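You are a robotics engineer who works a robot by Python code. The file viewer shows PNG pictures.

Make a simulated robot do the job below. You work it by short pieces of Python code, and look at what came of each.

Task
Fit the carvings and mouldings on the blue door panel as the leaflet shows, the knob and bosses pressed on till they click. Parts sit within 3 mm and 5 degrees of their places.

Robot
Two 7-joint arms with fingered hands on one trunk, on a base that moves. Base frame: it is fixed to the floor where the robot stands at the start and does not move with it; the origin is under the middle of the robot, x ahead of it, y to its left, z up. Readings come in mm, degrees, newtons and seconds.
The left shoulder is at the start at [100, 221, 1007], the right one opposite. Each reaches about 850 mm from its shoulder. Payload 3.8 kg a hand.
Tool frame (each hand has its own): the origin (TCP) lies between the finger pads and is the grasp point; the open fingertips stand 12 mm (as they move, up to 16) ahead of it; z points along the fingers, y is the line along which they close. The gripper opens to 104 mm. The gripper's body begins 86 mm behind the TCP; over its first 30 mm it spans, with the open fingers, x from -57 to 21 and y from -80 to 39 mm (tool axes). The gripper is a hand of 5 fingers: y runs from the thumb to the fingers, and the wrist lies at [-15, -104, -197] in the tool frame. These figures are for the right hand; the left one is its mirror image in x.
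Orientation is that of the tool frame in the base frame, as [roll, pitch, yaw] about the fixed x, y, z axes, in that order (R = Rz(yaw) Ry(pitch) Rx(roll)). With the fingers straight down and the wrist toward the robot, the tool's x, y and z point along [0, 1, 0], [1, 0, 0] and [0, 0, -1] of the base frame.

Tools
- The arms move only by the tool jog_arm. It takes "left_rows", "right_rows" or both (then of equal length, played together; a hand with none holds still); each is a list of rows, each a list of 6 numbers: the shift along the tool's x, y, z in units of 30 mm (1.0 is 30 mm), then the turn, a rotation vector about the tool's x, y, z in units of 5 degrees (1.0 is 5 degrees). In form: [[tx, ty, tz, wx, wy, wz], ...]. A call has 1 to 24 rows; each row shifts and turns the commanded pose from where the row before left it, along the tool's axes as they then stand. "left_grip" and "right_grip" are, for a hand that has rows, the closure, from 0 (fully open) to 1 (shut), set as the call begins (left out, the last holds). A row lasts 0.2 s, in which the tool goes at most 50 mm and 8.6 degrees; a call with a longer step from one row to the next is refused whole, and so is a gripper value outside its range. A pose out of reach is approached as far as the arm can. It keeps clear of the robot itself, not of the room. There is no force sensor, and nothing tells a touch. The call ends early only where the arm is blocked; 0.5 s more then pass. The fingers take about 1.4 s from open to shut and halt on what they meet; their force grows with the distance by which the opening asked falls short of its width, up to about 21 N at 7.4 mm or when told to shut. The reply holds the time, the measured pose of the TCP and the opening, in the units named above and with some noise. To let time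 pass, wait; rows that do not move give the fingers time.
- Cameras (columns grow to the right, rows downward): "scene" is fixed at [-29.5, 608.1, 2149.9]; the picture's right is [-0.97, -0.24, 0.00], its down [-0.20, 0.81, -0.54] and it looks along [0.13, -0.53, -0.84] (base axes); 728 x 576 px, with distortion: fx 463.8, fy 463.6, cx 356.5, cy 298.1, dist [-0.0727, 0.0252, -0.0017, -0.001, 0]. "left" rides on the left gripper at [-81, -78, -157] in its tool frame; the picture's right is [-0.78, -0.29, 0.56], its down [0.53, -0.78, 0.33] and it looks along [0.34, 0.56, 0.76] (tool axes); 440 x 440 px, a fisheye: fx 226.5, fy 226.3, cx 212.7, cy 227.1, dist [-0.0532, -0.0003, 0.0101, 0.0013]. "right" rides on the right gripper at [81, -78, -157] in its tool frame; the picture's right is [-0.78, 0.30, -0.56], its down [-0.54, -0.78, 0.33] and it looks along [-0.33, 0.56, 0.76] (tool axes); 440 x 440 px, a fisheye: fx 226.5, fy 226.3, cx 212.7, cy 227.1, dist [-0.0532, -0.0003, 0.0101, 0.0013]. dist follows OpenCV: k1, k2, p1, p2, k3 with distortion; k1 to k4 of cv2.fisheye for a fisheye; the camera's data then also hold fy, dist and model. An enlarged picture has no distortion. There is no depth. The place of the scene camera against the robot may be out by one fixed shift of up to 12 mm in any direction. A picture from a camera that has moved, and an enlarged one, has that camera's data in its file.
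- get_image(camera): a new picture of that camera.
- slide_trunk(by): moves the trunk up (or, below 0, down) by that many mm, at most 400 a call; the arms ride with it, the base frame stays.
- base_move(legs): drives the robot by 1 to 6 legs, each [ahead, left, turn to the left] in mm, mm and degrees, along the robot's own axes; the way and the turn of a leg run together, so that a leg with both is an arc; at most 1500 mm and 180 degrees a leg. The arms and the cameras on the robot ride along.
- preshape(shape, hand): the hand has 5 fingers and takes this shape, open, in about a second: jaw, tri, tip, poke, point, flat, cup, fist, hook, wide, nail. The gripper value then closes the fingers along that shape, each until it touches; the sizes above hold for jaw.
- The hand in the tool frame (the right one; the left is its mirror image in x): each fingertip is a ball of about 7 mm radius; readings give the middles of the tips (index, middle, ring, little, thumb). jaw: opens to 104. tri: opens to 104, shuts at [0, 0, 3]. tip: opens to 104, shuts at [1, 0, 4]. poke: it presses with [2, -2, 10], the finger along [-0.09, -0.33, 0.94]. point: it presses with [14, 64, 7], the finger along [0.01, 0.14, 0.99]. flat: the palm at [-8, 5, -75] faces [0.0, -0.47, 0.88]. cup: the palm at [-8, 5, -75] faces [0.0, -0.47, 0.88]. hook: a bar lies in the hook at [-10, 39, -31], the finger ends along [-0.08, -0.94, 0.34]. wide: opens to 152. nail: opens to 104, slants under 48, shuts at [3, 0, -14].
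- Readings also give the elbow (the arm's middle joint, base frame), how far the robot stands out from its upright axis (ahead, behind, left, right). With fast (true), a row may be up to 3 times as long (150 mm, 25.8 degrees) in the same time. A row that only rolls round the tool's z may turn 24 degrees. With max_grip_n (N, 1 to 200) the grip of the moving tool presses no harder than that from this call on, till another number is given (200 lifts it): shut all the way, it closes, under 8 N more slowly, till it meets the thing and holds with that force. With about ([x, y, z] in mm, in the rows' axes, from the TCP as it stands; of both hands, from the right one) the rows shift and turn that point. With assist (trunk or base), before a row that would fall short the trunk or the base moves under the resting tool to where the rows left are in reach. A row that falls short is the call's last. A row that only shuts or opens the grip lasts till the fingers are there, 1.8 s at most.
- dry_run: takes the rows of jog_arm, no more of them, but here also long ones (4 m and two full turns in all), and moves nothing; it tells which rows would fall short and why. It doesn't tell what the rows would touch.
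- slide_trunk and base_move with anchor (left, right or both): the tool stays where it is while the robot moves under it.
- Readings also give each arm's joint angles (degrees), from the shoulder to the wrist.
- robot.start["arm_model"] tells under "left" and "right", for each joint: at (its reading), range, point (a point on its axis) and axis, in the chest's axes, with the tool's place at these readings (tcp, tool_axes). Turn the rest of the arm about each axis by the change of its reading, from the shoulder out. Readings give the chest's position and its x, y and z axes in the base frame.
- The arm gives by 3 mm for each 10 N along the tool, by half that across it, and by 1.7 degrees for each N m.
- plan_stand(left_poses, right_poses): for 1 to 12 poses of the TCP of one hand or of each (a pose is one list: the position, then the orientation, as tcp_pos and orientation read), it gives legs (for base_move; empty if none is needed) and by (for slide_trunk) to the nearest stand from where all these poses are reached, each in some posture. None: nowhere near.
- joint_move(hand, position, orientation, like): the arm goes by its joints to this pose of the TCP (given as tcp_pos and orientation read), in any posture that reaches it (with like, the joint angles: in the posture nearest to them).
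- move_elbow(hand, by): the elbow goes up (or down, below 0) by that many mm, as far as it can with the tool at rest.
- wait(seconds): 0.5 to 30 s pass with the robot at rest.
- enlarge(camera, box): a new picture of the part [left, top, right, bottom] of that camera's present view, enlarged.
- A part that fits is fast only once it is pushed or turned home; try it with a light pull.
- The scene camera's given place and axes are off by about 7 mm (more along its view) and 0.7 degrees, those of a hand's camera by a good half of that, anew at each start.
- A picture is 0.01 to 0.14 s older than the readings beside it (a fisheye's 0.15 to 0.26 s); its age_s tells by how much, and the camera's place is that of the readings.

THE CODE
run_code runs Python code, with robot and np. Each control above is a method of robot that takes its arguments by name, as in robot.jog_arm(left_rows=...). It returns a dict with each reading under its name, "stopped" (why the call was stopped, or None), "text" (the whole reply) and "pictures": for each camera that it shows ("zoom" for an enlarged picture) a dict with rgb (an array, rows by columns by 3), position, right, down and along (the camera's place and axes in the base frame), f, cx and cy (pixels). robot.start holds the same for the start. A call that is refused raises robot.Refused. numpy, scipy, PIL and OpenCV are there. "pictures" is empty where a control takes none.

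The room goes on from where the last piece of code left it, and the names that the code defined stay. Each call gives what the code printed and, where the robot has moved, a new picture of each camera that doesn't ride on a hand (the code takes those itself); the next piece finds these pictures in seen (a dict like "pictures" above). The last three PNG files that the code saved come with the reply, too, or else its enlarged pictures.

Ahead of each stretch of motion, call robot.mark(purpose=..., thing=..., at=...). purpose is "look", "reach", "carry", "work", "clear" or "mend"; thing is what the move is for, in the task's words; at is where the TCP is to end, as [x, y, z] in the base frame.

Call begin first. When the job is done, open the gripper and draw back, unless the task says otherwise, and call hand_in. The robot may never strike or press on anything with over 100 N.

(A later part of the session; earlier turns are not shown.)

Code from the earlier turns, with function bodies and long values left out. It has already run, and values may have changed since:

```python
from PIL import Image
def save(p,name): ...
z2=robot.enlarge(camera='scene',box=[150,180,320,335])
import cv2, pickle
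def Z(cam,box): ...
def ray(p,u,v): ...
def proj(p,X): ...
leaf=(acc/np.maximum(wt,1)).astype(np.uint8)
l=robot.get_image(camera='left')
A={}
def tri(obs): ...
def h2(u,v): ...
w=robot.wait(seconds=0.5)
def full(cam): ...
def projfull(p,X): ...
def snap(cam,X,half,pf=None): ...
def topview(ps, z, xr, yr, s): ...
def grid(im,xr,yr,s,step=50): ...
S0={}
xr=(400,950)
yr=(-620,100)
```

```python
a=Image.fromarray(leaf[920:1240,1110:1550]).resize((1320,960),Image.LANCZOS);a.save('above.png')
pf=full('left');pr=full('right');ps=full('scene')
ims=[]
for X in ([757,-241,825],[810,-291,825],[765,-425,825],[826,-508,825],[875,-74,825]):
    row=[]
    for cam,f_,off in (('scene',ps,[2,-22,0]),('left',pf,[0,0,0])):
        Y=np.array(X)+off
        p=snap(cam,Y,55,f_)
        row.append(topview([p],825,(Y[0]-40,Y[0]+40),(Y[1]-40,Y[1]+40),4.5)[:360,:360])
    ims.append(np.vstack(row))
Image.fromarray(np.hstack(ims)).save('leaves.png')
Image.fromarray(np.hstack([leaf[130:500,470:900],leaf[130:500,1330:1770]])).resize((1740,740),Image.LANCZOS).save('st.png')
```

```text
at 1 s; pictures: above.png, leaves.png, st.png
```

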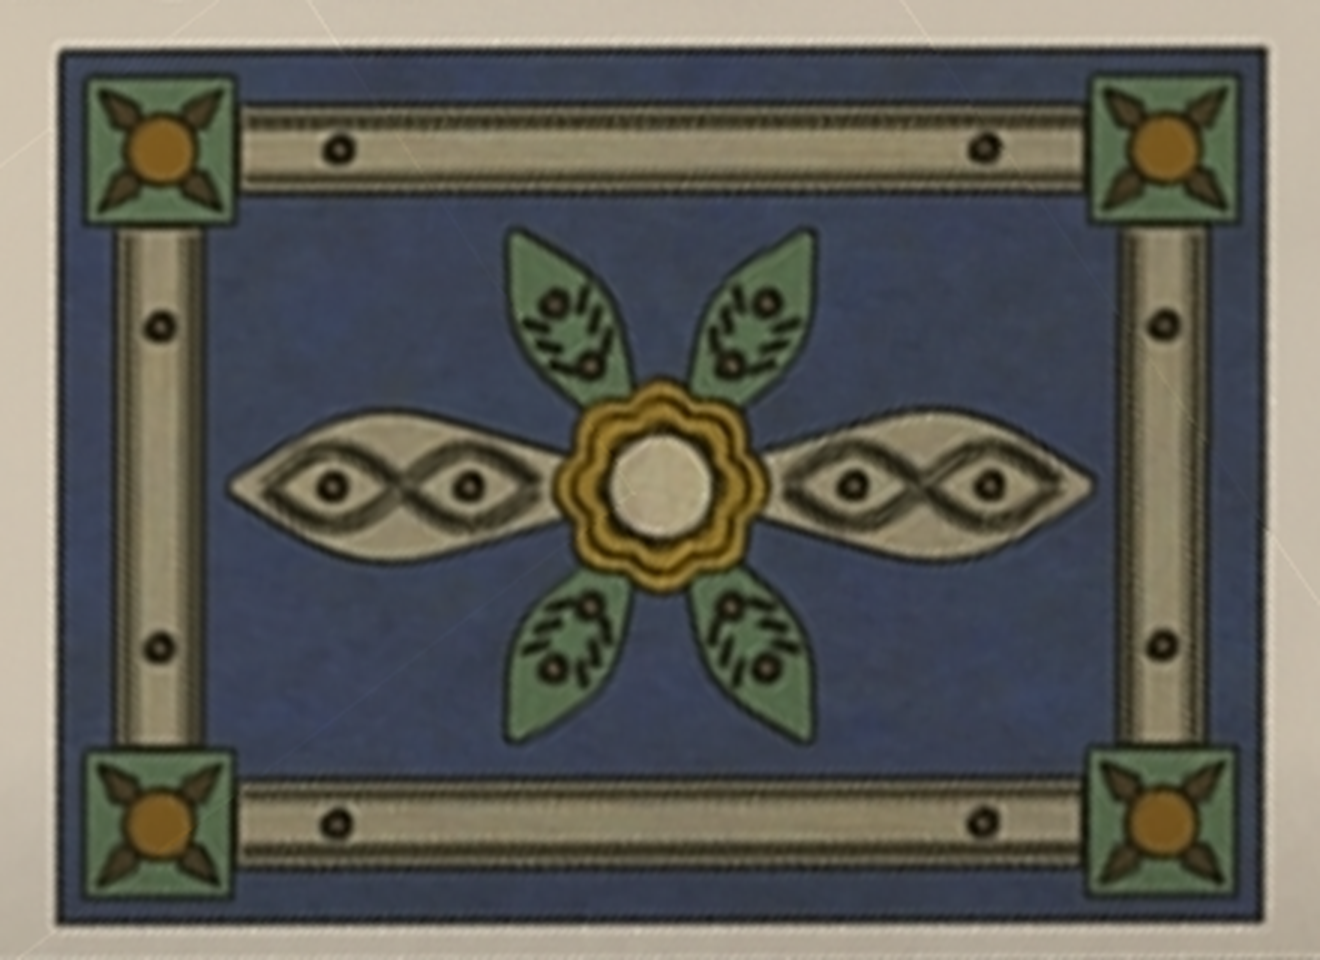

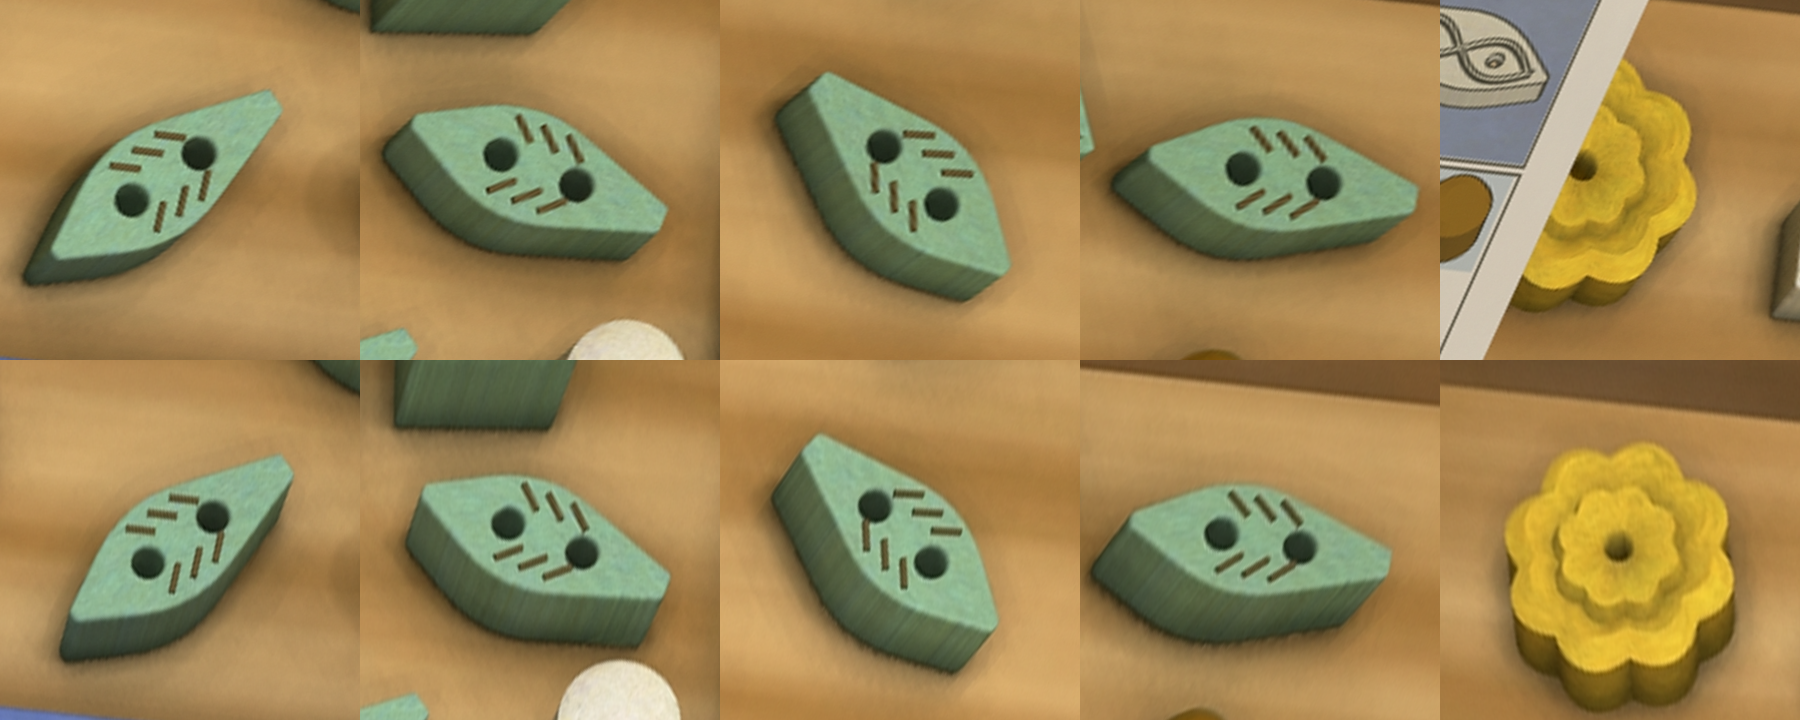

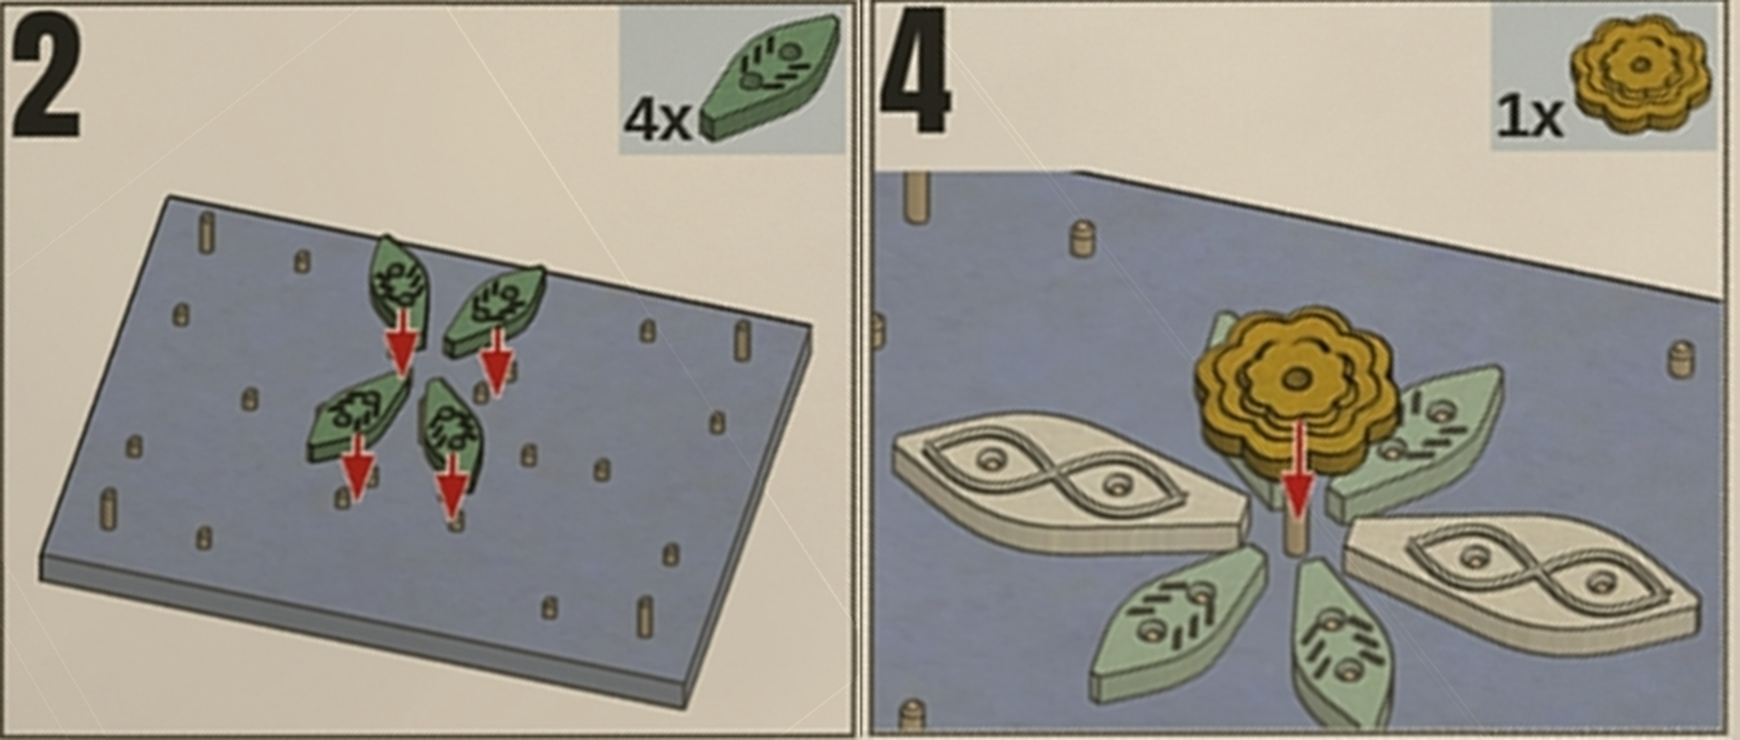

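```python
def look(p,X,half,n=400,up=(0,0,1)):
    # virtual camera aimed at X, upright
    X=np.asarray(X,float);a=X-p['position'];D=np.linalg.norm(a);a/=D
    r=np.cross(a,up);r/=np.linalg.norm(r);d=np.cross(a,r)
    g=(np.arange(n)-(n-1)/2)*2*half/n
    G=X+g[None,:,None]*r+g[:,None,None]*d
    uv=proj(p,G).astype(np.float32)
    im=cv2.remap(p['rgb'],uv[...,0],uv[...,1],cv2.INTER_CUBIC)
    return dict(rgb=im,position=p['position'],right=r,down=d,along=a,f=D*n/(2*half),cx=(n-1)/2,cy=(n-1)/2)
ims=[]
for X in ([620,-156,830],[560,-272,830],[757,-302,825],[758,-45,825]):
    ims.append(look(snap('left',X,35,pf),X,25)['rgb'])
ims2=[]
for X in ([620,-156,830],[483,-519,822],[757,-308,825],[610,-476,822]):
    ims2.append(look(snap('right',X,35,pr),X,25)['rgb'])
ims3=[]
for X in ([716,-308,830],[478,-534,822],[757,-325,825],[760,-54,822]):
    ims3.append(look(snap('scene',X,45,ps),X,25)['rgb'])
Image.fromarray(np.vstack([np.hstack(ims),np.hstack(ims2),np.hstack(ims3)])).save('det.png')
a=look(snap('left',[490,-10,1090],70,pf),[490,-10,1090],55,600)['rgb'];b=look(snap('left',[375,-28,1090],70,pf),[375,-28,1090],55,600)['rgb']
c=look(snap('scene',[400,-467,1150],150,ps),[380,-480,1150],120,600)['rgb']
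Image.fromarray(np.hstack([a,b,c])).save('fing.png')
```

```text
at 1 s; pictures: det.png, fing.png
```

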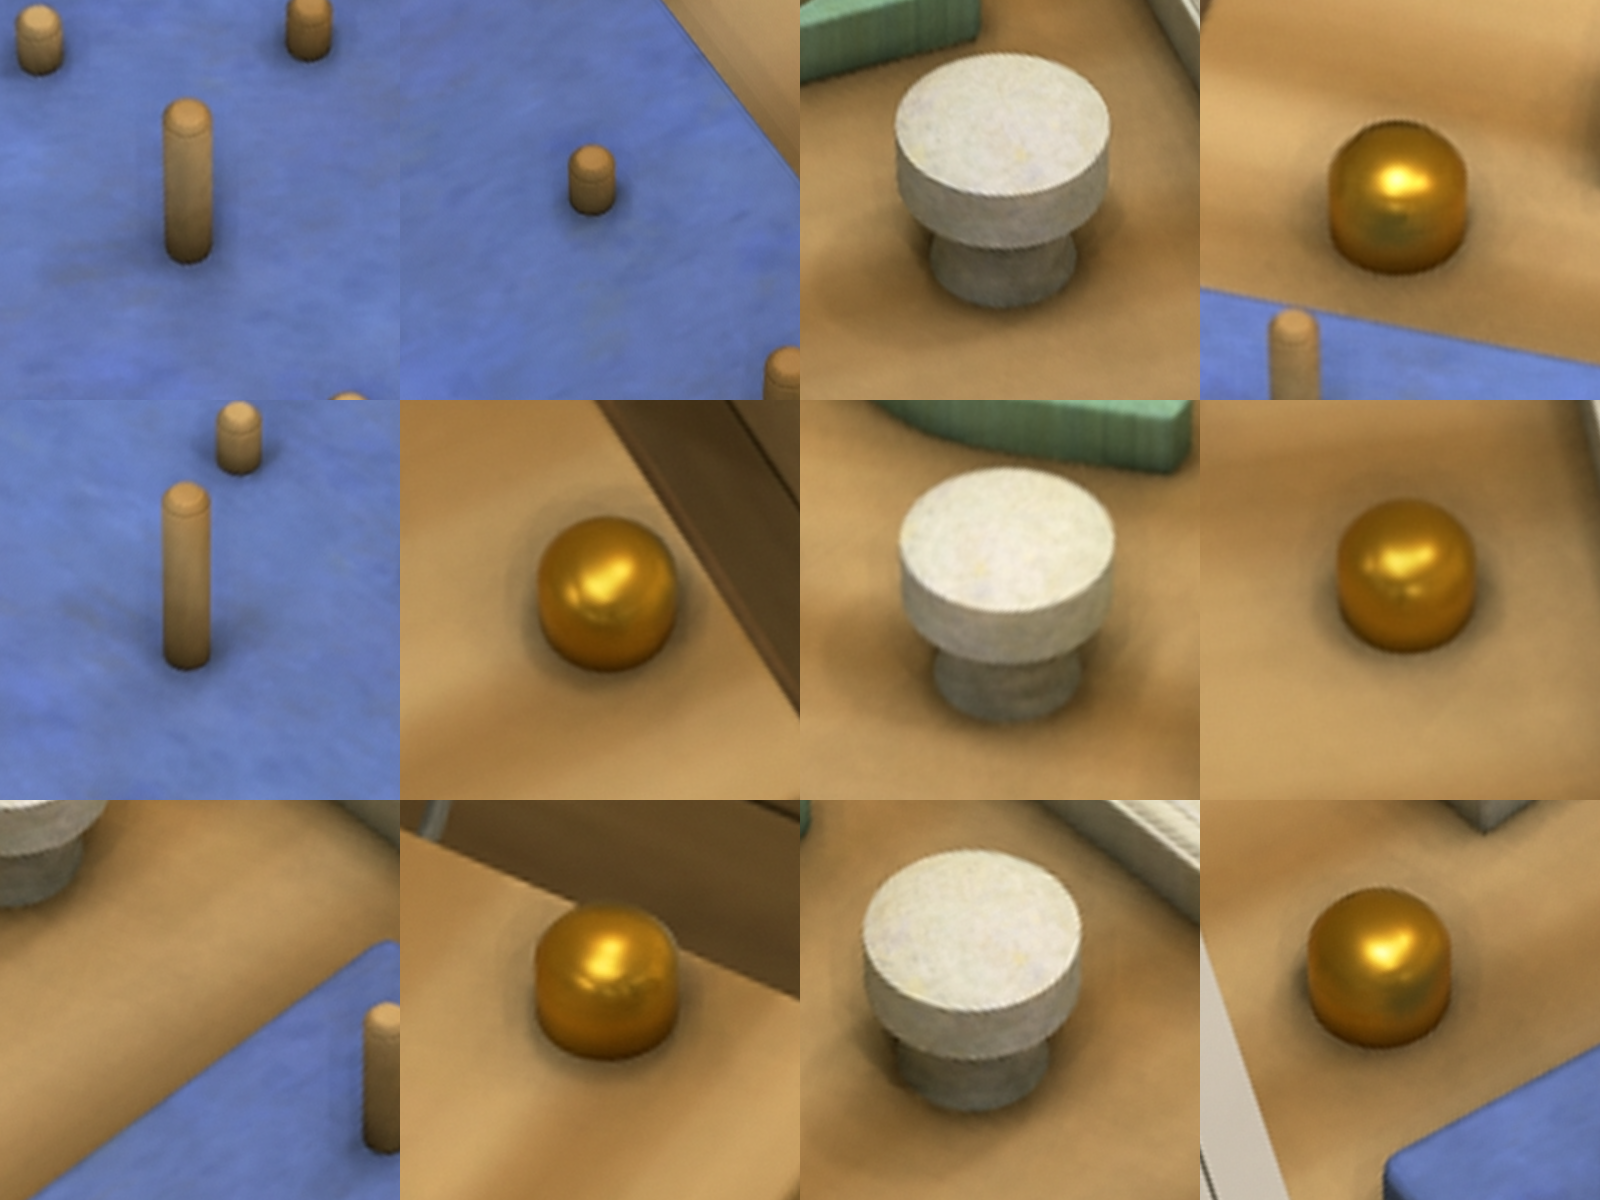

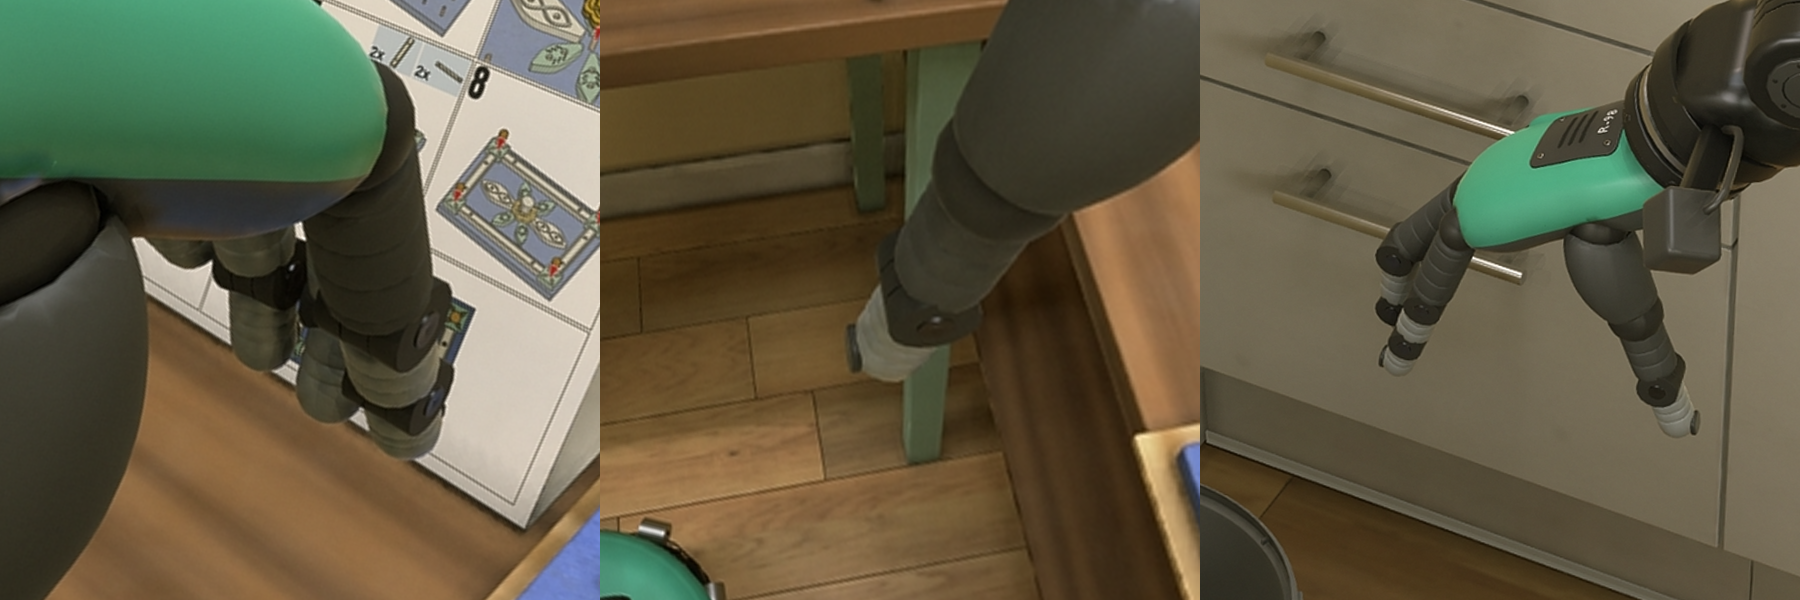

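```python
src=r'''
import numpy as np, cv2
from scipy.spatial.transform import Rotation as Rot
from scipy.optimize import least_squares
from scipy.ndimage import map_coordinates, gaussian_filter
def Rof(p): return np.stack([p['right'],p['down'],p['along']],1)
def ortho(R):
    U,_,V=np.linalg.svd(R);return U@V
def cor(p,cal=None):
    cal=CAL if cal is None else cal
    if 'g_pos' not in p:
        p['g_pos']=np.array(p['position'],float);p['g_R']=ortho(Rof(p))
    d=cal[p['cam']];R=p['g_R']@Rot.from_rotvec(np.radians(d[3:])).as_matrix()
    p['position']=p['g_pos']+p['g_R']@d[:3];p['right'],p['down'],p['along']=R.T
    return p
def full(cam):
    p=robot.get_image(camera=cam)['pictures'][cam];p['cam']=cam;return cor(p)
_snap0=globals().get('_snap0',snap)
def snap(cam,X,half,pf=None): return cor(_snap0(cam,X,half,pf))
def circ(r,z,n=48):
    t=np.arange(n)*2*np.pi/n;return np.stack([r*np.cos(t),r*np.sin(t),np.full(n,float(z))],1)
def contour(v,P,step=2.0):
    uv=proj(v,P).astype(np.float32);h=cv2.convexHull(uv)[:,0,:].astype(float)
    h=np.vstack([h,h[:1]]);s=np.r_[0,np.cumsum(np.linalg.norm(np.diff(h,axis=0),axis=1))]
    q=np.linspace(0,s[-1],int(s[-1]/step),endpoint=False)
    c=np.stack([np.interp(q,s,h[:,0]),np.interp(q,s,h[:,1])],1)
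    t=np.roll(c,-1,0)-np.roll(c,1,0);n=np.stack([t[:,1],-t[:,0]],1);n/=np.linalg.norm(n,axis=1)[:,None]
    if np.mean(np.sum((c-c.mean(0))*n,1))<0:n=-n
    return c,n
def scal(rgb,kind):
    f=rgb.astype(float)
    if kind=='peg': return f[...,2]-0.5*f[...,0]
    if kind=='hole': return f.mean(-1)
    if kind=='white': return -f[...,2]
    if kind=='gold': return f[...,2]
def fitshift(p,X,P,kind,search=2.5,ppm=8,keep=None):
    # outward gradient of the scalar is positive
    X=np.asarray(X,float);half=np.abs(P).max()*1.3+search+3;n=int(2*half*ppm)
    h,w=p['rgb'].shape[:2];uv=proj(p,X+P)
    if uv.min()<3 or uv[:,0].max()>w-4 or uv[:,1].max()>h-4 or (X-p['position'])@p['along']<=0: return None
    v=look(p,X,half,n,up=(0.01,0,1));g=gaussian_filter(scal(v['rgb'],kind),1.2)
    c,nn=contour(v,X+P)
    if keep is not None:
        k=keep(c,nn,v);c=c[k];nn=nn[k]
    gy,gx=np.gradient(g);S=int(search*ppm);sh=np.stack(np.meshgrid(np.arange(-S,S+1),np.arange(-S,S+1)),-1).reshape(-1,2)
    ci=np.round(c).astype(int);uu=np.clip(ci[None,:,0]+sh[:,:1],0,n-1);vv=np.clip(ci[None,:,1]+sh[:,1:],0,n-1)
    G=gx[vv,uu]*nn[:,0]+gy[vv,uu]*nn[:,1]
    sc=(np.sign(G)*np.sqrt(np.abs(G))).mean(1);s=sh[sc.argmax()].astype(float)
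    ts=np.arange(-6,6.01,.25);dr=0
    for it in range(3):
        Q=c[:,None,:]+s+nn[:,None,:]*(ts[None,:,None]+dr)
        pr=map_coordinates(gx,[Q[...,1],Q[...,0]],order=1)*nn[:,:1]+map_coordinates(gy,[Q[...,1],Q[...,0]],order=1)*nn[:,1:]
        mx=pr.max(1);wt=np.clip(pr-0.6*mx[:,None],0,None);e=(wt*ts).sum(1)/np.maximum(wt.sum(1),1e-9)
        ok=(mx>max(0.25*np.percentile(mx,70),0.8))&(np.abs(e)<4.5)
        if ok.sum()<10: return None
        M=np.c_[nn,np.ones(len(nn))]
        r=least_squares(lambda x:np.r_[M[ok]@x-e[ok],0.3*(x[2]+dr)],np.zeros(3),loss='cauchy',f_scale=0.8)
        s=s+r.x[:2];dr+=r.x[2]
    inl=ok&(np.abs(M@r.x-e)<1.6)
    d=ray(v,v['cx']+s[0],v['cy']+s[1])
    return dict(d=d,dc=Rof(p).T@d,q=inl.mean(),g=float(np.median(mx)),dr=dr/ppm,s=s/ppm,v=v,c=c+s)
def pegP(h): return np.vstack([circ(3,0),circ(3,h-2.5),circ(1.9,h)])-[0,0,h/2]
def onz(p,d,z): return p['position']+d*(z-p['position'][2])/d[2]
def sheet(ms,name,cols=12,n=130):
    T=[]
    for lab,m in ms:
        im=m['v']['rgb'].copy()
        for q in m['c'][::2]: cv2.circle(im,(int(round(q[0])),int(round(q[1]))),0 if im.shape[0]<n*1.3 else 1,(255,0,0),-1)
        im=cv2.resize(im,(n,n),interpolation=cv2.INTER_AREA);cv2.putText(im,lab,(2,12),0,.4,(255,255,0),1);T.append(im)
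    while len(T)%cols:T.append(np.zeros((n,n,3),np.uint8))
    Image.fromarray(np.vstack([np.hstack(T[i:i+cols]) for i in range(0,len(T),cols)])).save(name)
def BA(verbose=True):
    names=sorted({o['f'] for o in OBS});grp=sorted({FE[n]['g'] for n in names});cams=['scene','left','right']
    x0=np.r_[np.concatenate([CAL[c] for c in cams]),[ZG[g] for g in grp],np.concatenate([FE[n]['xy'] for n in names])]
    ci=np.array([cams.index(o['cam']) for o in OBS]);fi=np.array([names.index(o['f']) for o in OBS]);gi=np.array([grp.index(FE[n]['g']) for n in names])
    gp=np.array([o['pos'] for o in OBS]);gR=np.array([o['R'] for o in OBS]);dc=np.array([o['dc'] for o in OBS]);sg=np.array([o.get('sig',.25) for o in OBS])
    e1=np.cross(dc,[0,1,0.01]);e1/=np.linalg.norm(e1,axis=1)[:,None];e2=np.cross(dc,e1)
    pri=np.array([[8,8,10,.5,.5,.5],[2.5,2.5,3,.25,.25,.25],[2.5,2.5,3,.25,.25,.25]])
    views=sorted({o['view'] for o in OBS if o['cam']!='scene'});vi=np.array([views.index(o['view']) if o['cam']!='scene' else len(views) for o in OBS])
    n0=len(x0);x0=np.r_[x0,np.zeros(6*len(views))];vp=np.array([.12,.12,.12,.04,.04,.04])
    def res(x,raw=False):
        C=x[:18].reshape(3,6);zg=x[18:18+len(grp)];xy=x[18+len(grp):n0].reshape(-1,2);V=np.vstack([x[n0:].reshape(-1,6),np.zeros(6)])
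        X=np.c_[xy,zg[gi]][fi];D=C[ci]+V[vi]
        Xc=np.einsum('nji,nj->ni',gR,X-gp)-D[:,:3]
        Xc=Rot.from_rotvec(-np.radians(D[:,3:])).apply(Xc)
        r=np.stack([(Xc*e1).sum(1),(Xc*e2).sum(1)],1)
        if raw:return r
        r=(r/sg[:,None]).ravel();r=np.sign(r)*np.sqrt(4*np.log1p(r*r/4))
        return np.r_[r,(C/pri).ravel(),(V[:-1]/vp).ravel()]
    r=least_squares(res,x0,method='lm');x=r.x;cov=np.linalg.inv(r.jac.T@r.jac);sd=np.sqrt(np.diag(cov))
    for i,c in enumerate(cams):
        CAL[c]=x[6*i:6*i+6].copy()
        if verbose:print(c,CAL[c],'+-',sd[6*i:6*i+6])
    for i,g in enumerate(grp):ZG[g]=x[18+i]
    for i,n in enumerate(names):FE[n]['xy']=x[18+len(grp)+2*i:20+len(grp)+2*i].copy();FE[n]['sd']=sd[18+len(grp)+2*i:20+len(grp)+2*i]
    rr=np.linalg.norm(res(x,True),axis=1)
    for o,e in zip(OBS,rr):o['e']=e
    if verbose:
        print({g:round(float(ZG[g]),2) for g in grp},'zsd %.2f'%sd[18],'xysd',FE[names[0]]['sd'])
        print('n',len(OBS),'med res %.2f'%np.median(rr),'bad',[(o['f'],o['view'],round(float(e),1)) for o,e in zip(OBS,rr) if e>.8][:20])
        if views: print('view offsets max',np.abs(x[n0:].reshape(-1,6)).max(0))
def FX(n): return np.r_[FE[n]['xy'],ZG[FE[n]['g']]]
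def addobs(p,n,dc,view,sig=.25): OBS.append(dict(cam=p['cam'],pos=p['g_pos'],R=p['g_R'],dc=dc,f=n,view=view,sig=sig))
'''
open('lib1.py','w').write(src)
CAL={c:np.zeros(6) for c in ('scene','left','right')}
exec(src)
for c in S0:
    for p in S0[c]: p['cam']=c;cor(p)
HP={'L1b':[(734,370),(697,375),(710,381)],'L1t':[(705,391),(668,395),(682,401)],'L2b':[(842,278),(801,285),(813,290)],'L2t':[(808,265),(768,272),(781,278)],
'L3b':[(1087,351),(1039,355),(1051,360)],'L3t':[(1113,377),(1064,380),(1076,384)],'L4b':[(1288,245),(1234,250),(1244,256)],'L4t':[(1253,239),(1199,244),(1209,250)],
'SAb':[(1046,529),(1001,528),(1013,533)],'SAt':[(1108,559),(1061,557),(1073,562)],'SBb':[None,(1103,870),(1115,873)],'SBt':[None,(1102,803),(1114,806)],
'M1b':[(416,321),(387,329),(402,336)],'M1t':[(579,317),(545,324),(559,331)],'M2b':[(522,177),(490,188),(504,195)],'M2t':[(685,196),(647,205),(661,212)],
'M3b':[(919,567),(877,566),(890,570)],'M3t':[(956,245),(911,251),(923,258)],'M4b':[(1267,735),(1217,728),(1228,731)],'M4t':[(1304,413),(1251,413),(1261,418)],
'B1':[None,(898,846),(906,848)],'B2':[(988,721),(945,715),(952,717)],'B3':[(807,155),(764,160),(772,166)],'B4':[(1142,204),(1092,206),(1098,212)],'R':[(377,141),(347,153),(363,160)]}
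FE={};ZG={};OBS=[]
for n,v in HP.items():
    FE[n]=dict(xy=np.array([950-v[1][1]/2,100-v[1][0]/2]),g=n[0],kind='hole');ZG[n[0]]=820.
    for c,q in zip(('scene','left','right'),v):
        if q is None: continue
        p=S0[c][0];d=np.array([950-q[1]/2,100-q[0]/2,825])-p['position'];d/=np.linalg.norm(d)
        addobs(p,n,Rof(p).T@d,c+'0',.4)
BA()
```

```text
scene [-1.15  4.36  3.76 -0.35 -0.35 -0.31] +- [5.09 4.69 8.58 0.14 0.17 0.15]
left [-0.06 -0.21  0.94 -0.03 -0.07  0.06] +- [1.96 1.87 2.23 0.14 0.14 0.14]
right [ 0.6   0.41 -1.18  0.05 -0.03  0.13] +- [2.06 2.02 2.21 0.15 0.14 0.15]
{'B': 817.34, 'L': 813.35, 'M': 813.4, 'R': 813.51, 'S': 813.06} zsd 3.91 xysd [2.66 2.26]
n 72 med res 0.12 bad []
view offsets max [0. 0. 0. 0. 0. 0.]
at 1 s; pictures: none, as the robot has not moved
```

```python
for c in S0:
    for p in S0[c]: cor(p)
PG={'C':(512,646),'KFL':(276,451),'KFR':(785,505),'KNL':(238,797),'KNR':(747,851),
'pFl':(367,473),'pFr':(689,507),'pNl':(330,814),'pNr':(652,848),'pLf':(268,553),'pLn':(251,715),'pRf':(769,605),'pRn':(751,769),
'sLb':(413,650),'sLt':(345,643),'sRb':(605,670),'sRt':(674,678),
'lFLb':(481,596),'lFLt':(466,563),'lFRb':(551,603),'lFRt':(573,573),'lNLb':(468,717),'lNLt':(446,747),'lNRb':(538,724),'lNRt':(552,757)}
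PH={'p':9.0,'K':21.,'C':26.}
ZG.update(p=823.,K=829.,C=831.5)
p=S0['left'][0]
for n,q in PG.items():
    g='C' if n=='C' else 'K' if n[0]=='K' else 'p'
    d=np.array([950-q[1]/2,100-q[0]/2,825])-p['g_pos'];d/=np.linalg.norm(d);d=Rof(p)@p['g_R'].T@d
    FE[n]=dict(xy=onz(p,d,ZG[g])[:2],g=g,kind='peg')
def model(n):
    f=FE[n]
    if f['kind']=='peg':return pegP(PH[f['g']])
    return circ(3.75,0)
def bestpic(ps,X):
    b=None
    for p in ps:
        u=proj(p,X);h,w=p['rgb'].shape[:2];m=min(u[0],u[1],w-u[0],h-u[1])
        if (X-p['position'])@p['along']>0 and m>25:
            dist=np.hypot(u[0]-w/2,u[1]-h/2)
            if b is None or dist<b[0]:b=(dist,p)
    return b and b[1]
def measure(ps,view,names,search=2.5,qmin=.75,add=True,sig=.2):
    out=[]
    for n in names:
        p=bestpic(ps,FX(n))
        if p is None: continue
        m=fitshift(p,FX(n),model(n),FE[n]['kind'],search)
        if m and m['q']>qmin and m['g']>4 and abs(m['dr'])<.45:
            out.append((n,m))
            if add:addobs(p,n,m['dc'],view,sig)
    return out
OBS=[];ms=[]
for c in S0:
    ms+=measure(S0[c],c+'0',[n for n in FE if n!='R'],search=4)
BA()
sheet(ms,'sheet.png',cols=16,n=100)
print('dr holes',np.median([m['dr'] for n,m in ms if FE[n]['kind']=='hole']),'pegs',np.median([m['dr'] for n,m in ms if FE[n]['kind']=='peg']))
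```

```text
scene [-2.78  2.36  4.08 -0.43 -0.31 -0.29] +- [3.44 3.17 8.31 0.07 0.11 0.14]
left [ 0.16 -0.11  0.29 -0.04 -0.17  0.06] +- [1.85 1.79 2.16 0.11 0.09 0.13]
right [ 0.19  0.13 -0.92  0.07 -0.09  0.19] +- [1.96 1.92 2.11 0.11 0.09 0.13]
{'B': 818.27, 'C': 837.91, 'K': 832.09, 'L': 814.21, 'M': 814.27, 'S': 814.16, 'p': 826.2} zsd 3.78 xysd [2.51 2.12]
n 134 med res 0.07 bad [('KFL', 'scene0', 1.3), ('KNL', 'scene0', 1.3), ('KNR', 'right0', 1.4)]
view offsets max [0. 0. 0. 0. 0. 0.]
dr holes -0.00029074730827395855 pegs 0.018000605522189655
at 1 s; pictures: sheet.png
```

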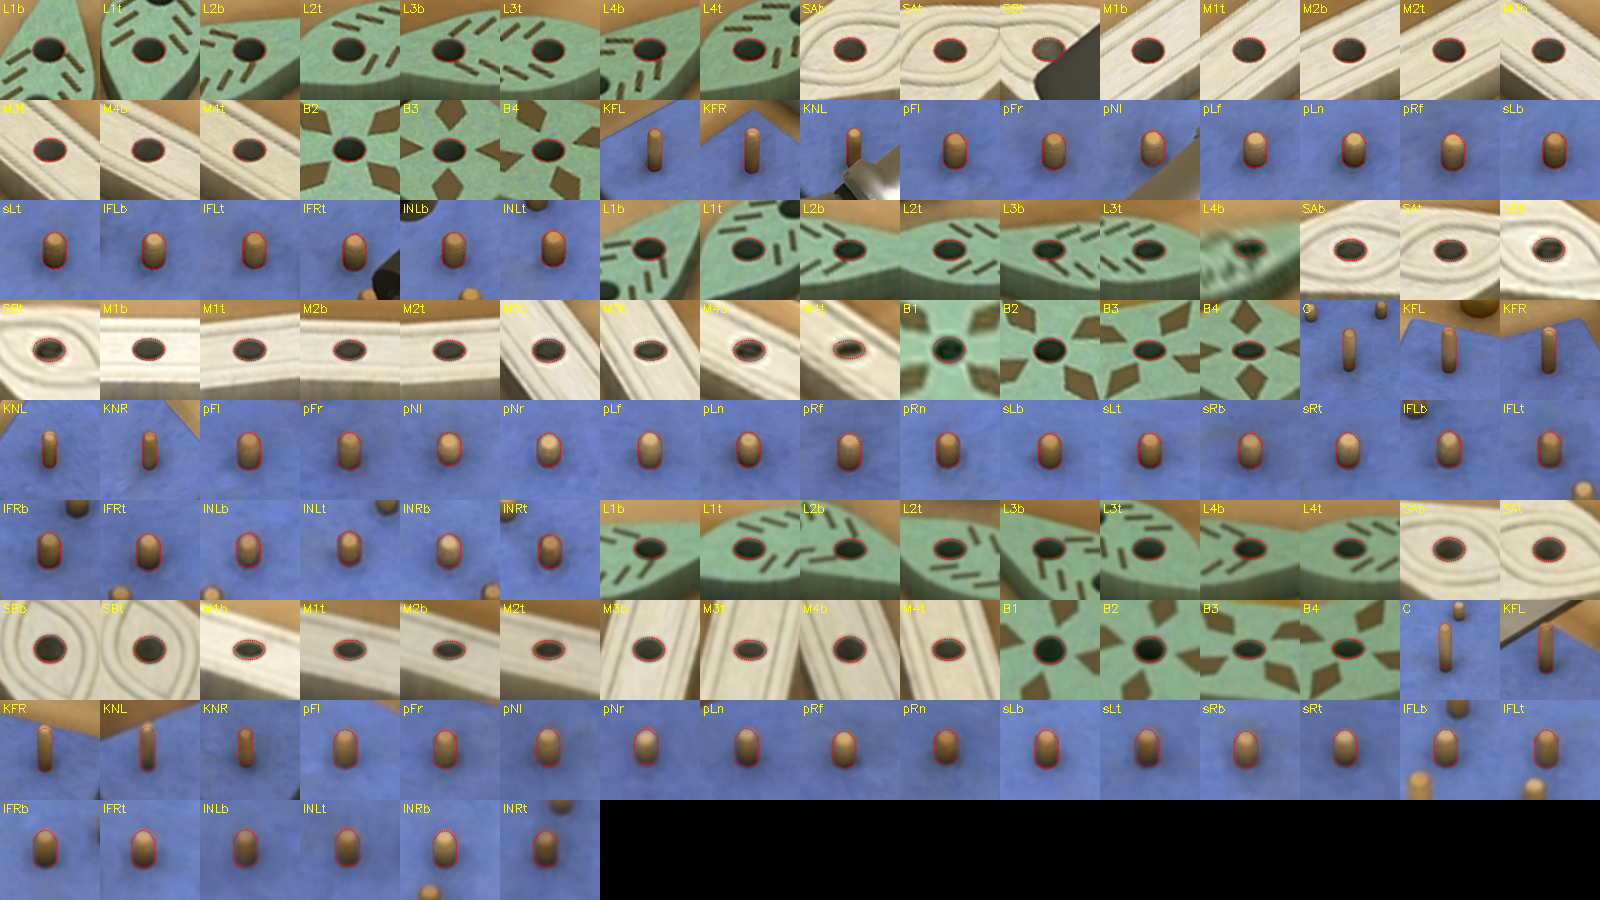

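```python
for c in S0:
    for p in S0[c]: cor(p)
for n,hs in (('KFR',np.arange(21,27,.5)),('C',np.arange(25,32,.5)),('pFr',np.arange(7.5,10.6,.25))):
    for c in ('left','right'):
        p=bestpic(S0[c],FX(n));o=[]
        for h in hs:
            m=fitshift(p,FX(n),pegP(h),'peg');
            # residual along the axis ends
            v=m['v'];g=gaussian_filter(scal(v['rgb'],'peg'),1.2);gy,gx=np.gradient(g);cc,nn=contour(v,FX(n)+pegP(h));cc=m['c']
            G=map_coordinates(gx,[cc[:,1],cc[:,0]],order=1)*nn[:,0]+map_coordinates(gy,[cc[:,1],cc[:,0]],order=1)*nn[:,1]
            o.append(G[np.abs(nn[:,1])>.6].mean())
        print(n,c,hs[np.argmax(o)],np.round(o,1))
def draw(v,P,col=(255,0,0)):
    for q in proj(v,P):
        if 0<=q[0]<v['rgb'].shape[1]-1 and 0<=q[1]<v['rgb'].shape[0]-1: cv2.circle(v['rgb'],(int(round(q[0])),int(round(q[1]))),1,col,-1)
def ruler(v,X,zs,col=(255,0,0)):
    for z in zs:
        q=proj(v,[X[0],X[1],z]);u,w=int(round(q[0])),int(round(q[1]));L=14 if z%5==0 else 5
        cv2.line(v['rgb'],(u,w),(u+L,w),col,1)
        if z%5==0:cv2.putText(v['rgb'],'%d'%z,(u+16,w+4),0,.4,col,1)
pf=full('left');pr=full('right');ps=full('scene')
xr=(420,900);yr=(-560,20)
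Image.fromarray(grid(topview(S0['right'],ZG['L'],xr,yr,2.5),xr,yr,2.5)).save('top_right.png')
for n in FE: print(n,FE[n]['xy'],end='; ')
```

```text
KFR left 21.5 [6.2 6.6 6.3 5.4 5.1 5.2 5.2 4.8 4.5 4.6 0.7 0.8]
KFR right 21.5 [5.3 5.5 5.3 4.7 4.4 4.2 4.2 4.1 3.9 4.  4.1 0.6]
C left 29.5 [5.1 5.2 5.3 5.7 6.3 7.  7.4 8.4 8.9 9.  8.7 8.2 7.  5.9]
C right 28.5 [3.8 3.9 4.3 4.7 6.1 6.  6.9 7.4 7.3 7.1 6.7 6.1 5.4 4.9]
pFr left 9.0 [6.9 6.5 7.  7.3 7.5 7.7 7.8 7.7 7.6 7.4 7.2 6.9 6.5]
pFr right 8.75 [6.8 7.2 7.2 7.5 7.6 7.7 7.6 7.4 7.3 7.1 6.8 6.4 6. ]
L1b [ 773.58 -250.16]; L1t [ 763.14 -235.5 ]; L2b [ 819.57 -303.47]; L2t [ 826.23 -286.71]; L3b [ 783.39 -425.25]; L3t [ 770.62 -438.03]; L4b [ 836.58 -524.86]; L4t [ 839.57 -507.02]; SAb [ 694.46 -405.88]; SAt [ 679.39 -436.51]; SBb [ 519.6  -458.05]; SBt [ 553.9  -457.44]; M1b [797.42 -91.2 ]; M1t [ 799.61 -172.5 ]; M2b [ 869.55 -144.04]; M2t [ 860.33 -224.78]; M3b [ 675.38 -342.36]; M3t [ 836.05 -359.93]; M4b [ 592.15 -515.9 ]; M4t [ 752.89 -533.1 ]; B1 [ 530.25 -350.97]; B2 [ 596.68 -374.63]; B3 [ 878.3  -282.92]; B4 [ 854.34 -448.73]; R [888.03 -71.86]; C [ 619.84 -152.98]; KFL [718.21 -37.43]; KFR [ 691.13 -286.93]; KNL [548.53 -19.02]; KNR [ 521.49 -268.56]; pFl [713.07 -81.96]; pFr [ 695.77 -242.54]; pNl [543.6 -63.5]; pNr [ 526.43 -224.05]; pLf [673.56 -32.71]; pLn [592.74 -23.93]; pRf [ 646.67 -282.06]; pRn [ 565.83 -273.33]; sLb [ 624.76 -105.09]; sLt [628.45 -71.14]; sRb [ 614.6  -200.89]; sRt [ 610.95 -234.81]; lFLb [ 651.87 -138.79]; lFLt [ 668.29 -131.5 ]; lFRb [ 648.07 -173.72]; lFRt [ 662.63 -184.38]; lNLb [ 591.41 -132.28]; lNLt [ 576.91 -121.58]; lNRb [ 587.69 -167.18]; lNRt [ 571.16 -174.41];
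at 1 s; pictures: top_right.png
```

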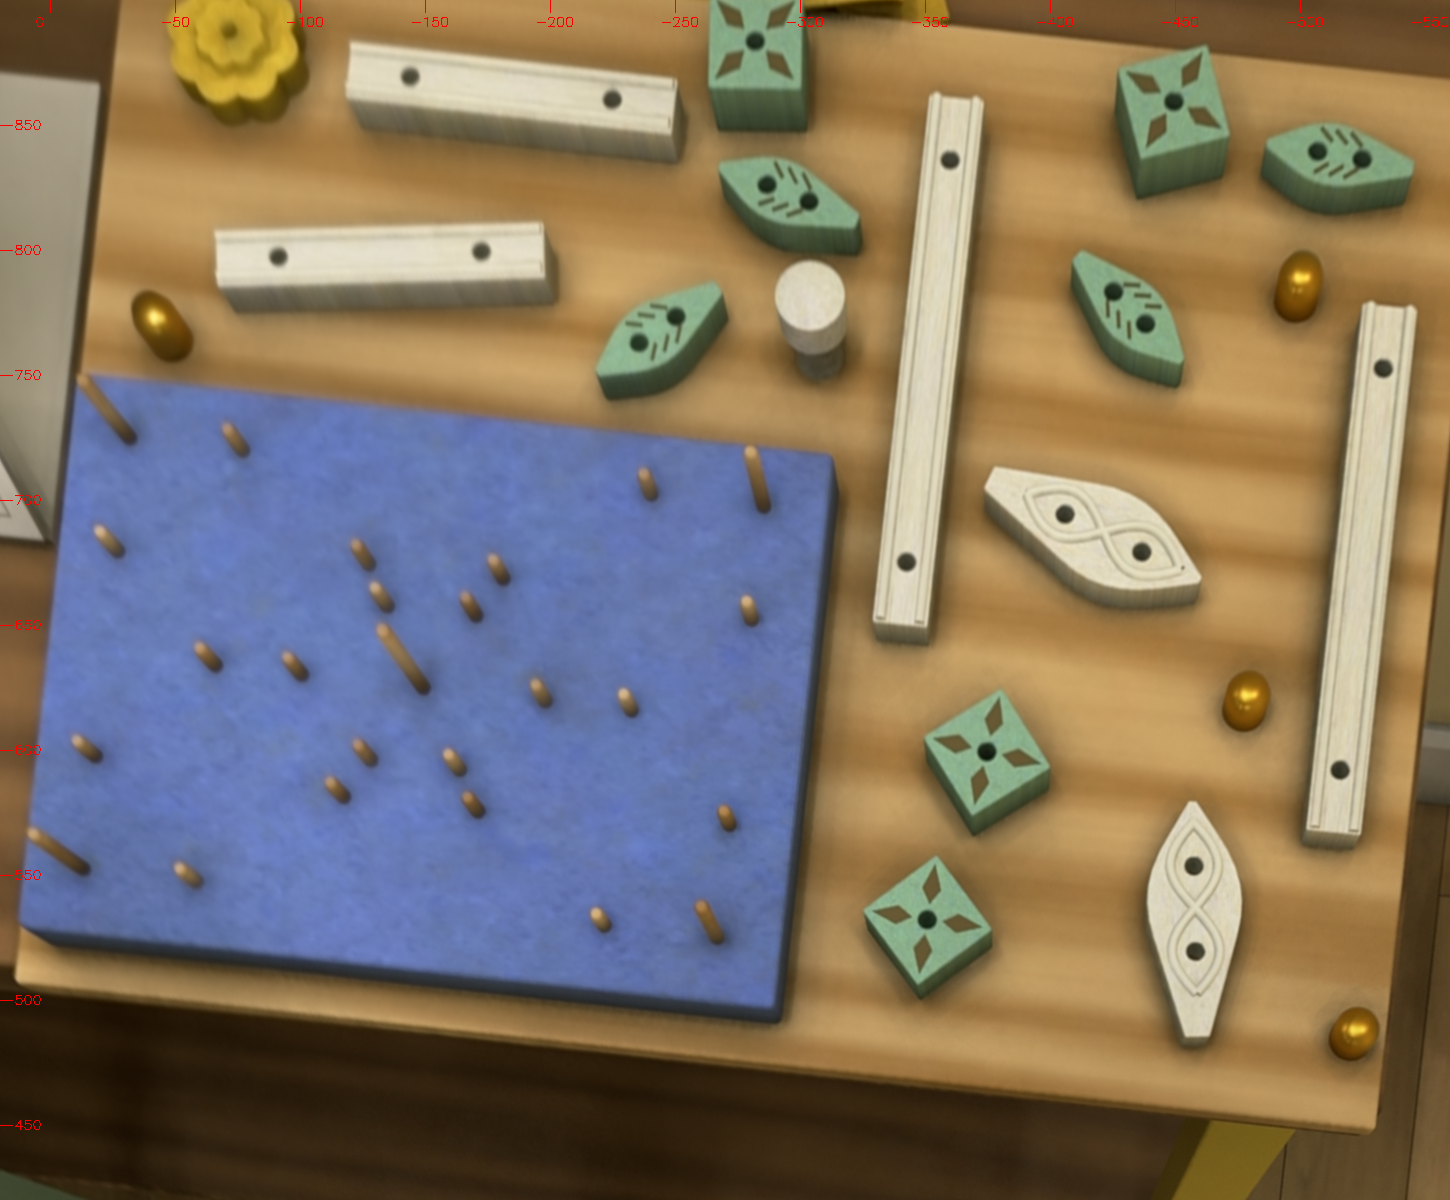

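```python
PH.update(K=24.,C=29.);ZG['K']=ZG['p']+7.5;ZG['C']=ZG['p']+10
OBS=[o for o in OBS if FE[o['f']]['g'] not in 'KC']
ms=[]
for c in S0: ms+=measure(S0[c],c+'0',['C','KFL','KFR','KNL','KNR'],search=3,qmin=.85)
BA()
for c in S0:
    for p in S0[c]: cor(p)
# board height by photo-consistency of block B3's near bottom edge
ims=[]
for n,c,f_ in (('B3','left',pf),('B2','right',pr),('L4t','right',pr),('M1b','left',pf)):
    X=FX(n);v=look(snap(c,X-[8,0,5],45,cor(f_)),X-[8,0,5],30,450)
    if n=='B3': ruler(v,X+[-18.5,0,0],range(800,821))
    if n=='M1b': ruler(v,X+[-11,0,0],range(800,817))
    if n=='B2':
        ruler(v,X+[-26,4.5,0],range(800,821))
    if n=='L4t':
        ruler(v,X+[-13.5,-6,0],range(800,817))
    ims.append(v['rgb'])
Image.fromarray(np.hstack(ims)).save('det.png')
src2=r'''
def Rtool(psi,tilt=None):
    c,s=np.cos(np.radians(psi)),np.sin(np.radians(psi))
    return np.array([[-s,c,0],[c,s,0],[0,0,-1.]])
def rpy(R): return Rot.from_matrix(R).as_euler('xyz',degrees=True)
def Rrpy(o): return Rot.from_euler('xyz',o,degrees=True).as_matrix()
def psiof(R): return np.degrees(np.arctan2(R[1,1],R[0,1]))
def rows_of(p0,R0,poses):
    rows=[]
    for p,R in poses:
        rows.append([float(a) for a in np.r_[R0.T@(p-p0)/30,np.degrees(Rot.from_matrix(R0.T@R).as_rotvec())/5]]);p0,R0=p,R
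    return rows
'''
exec(src2)
ST=w
CMD={h:(np.array(ST[h+'_tcp_pos']),Rrpy(ST[h+'_orientation'])) for h in ('left','right')}
def dry(h,poses):
    r=robot.dry_run(**{h+'_rows':rows_of(*CMD[h],[(np.array(p,float),Rtool(s)) for p,s in poses])});return r
r=dry('right',[([768,-243,900],35),([768,-243,805],35),([584,-127,850],54)]);print(r)
```

```text
scene [-3.56  2.31  2.96 -0.44 -0.28 -0.29] +- [3.46 3.18 8.31 0.07 0.11 0.14]
left [ 0.09 -0.    0.35 -0.06 -0.17  0.07] +- [1.85 1.8  2.16 0.11 0.09 0.13]
right [ 0.3   0.25 -0.81  0.07 -0.12  0.19] +- [1.96 1.92 2.12 0.11 0.09 0.13]
{'B': 817.85, 'C': 835.89, 'K': 833.12, 'L': 813.78, 'M': 813.85, 'S': 813.75, 'p': 825.79} zsd 3.78 xysd [2.51 2.12]
n 131 med res 0.07 bad []
view offsets max [0. 0. 0. 0. 0. 0.]
{'stopped': None, 'text': 'right hand would fall short: row 1, 2 (row 1: joint 2 at its end (1 is at the shoulder); short by 18.0 mm and 1.0 degrees; another posture of the arm reaches the last pose; with assist the robot looks for a place from which the rows are in reach)\nright fingertips at the last pose, as now bent (base frame): [[614.0, -76.0, 847.0], [628.0, -85.0, 846.0], [642.0, -95.0, 850.0], [653.0, -106.0, 869.0], [550.0, -174.0, 848.0]]', 'right hand would fall short': 'row 1, 2 (row 1: joint 2 at its end (1 is at the shoulder); short by 18.0 mm and 1.0 degrees; another posture of the arm reaches the last pose; with assist the robot looks for a place from which the rows are in reach)', 'right fingertips at the last pose, as now bent (base frame)': [[614.0, -76.0, 847.0], [628.0, -85.0, 846.0], [642.0, -95.0, 850.0], [653.0, -106.0, 869.0], [550.0, -174.0, 848.0]], 'pictures': {}}
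at 1 s; pictures: scene, det.png
```

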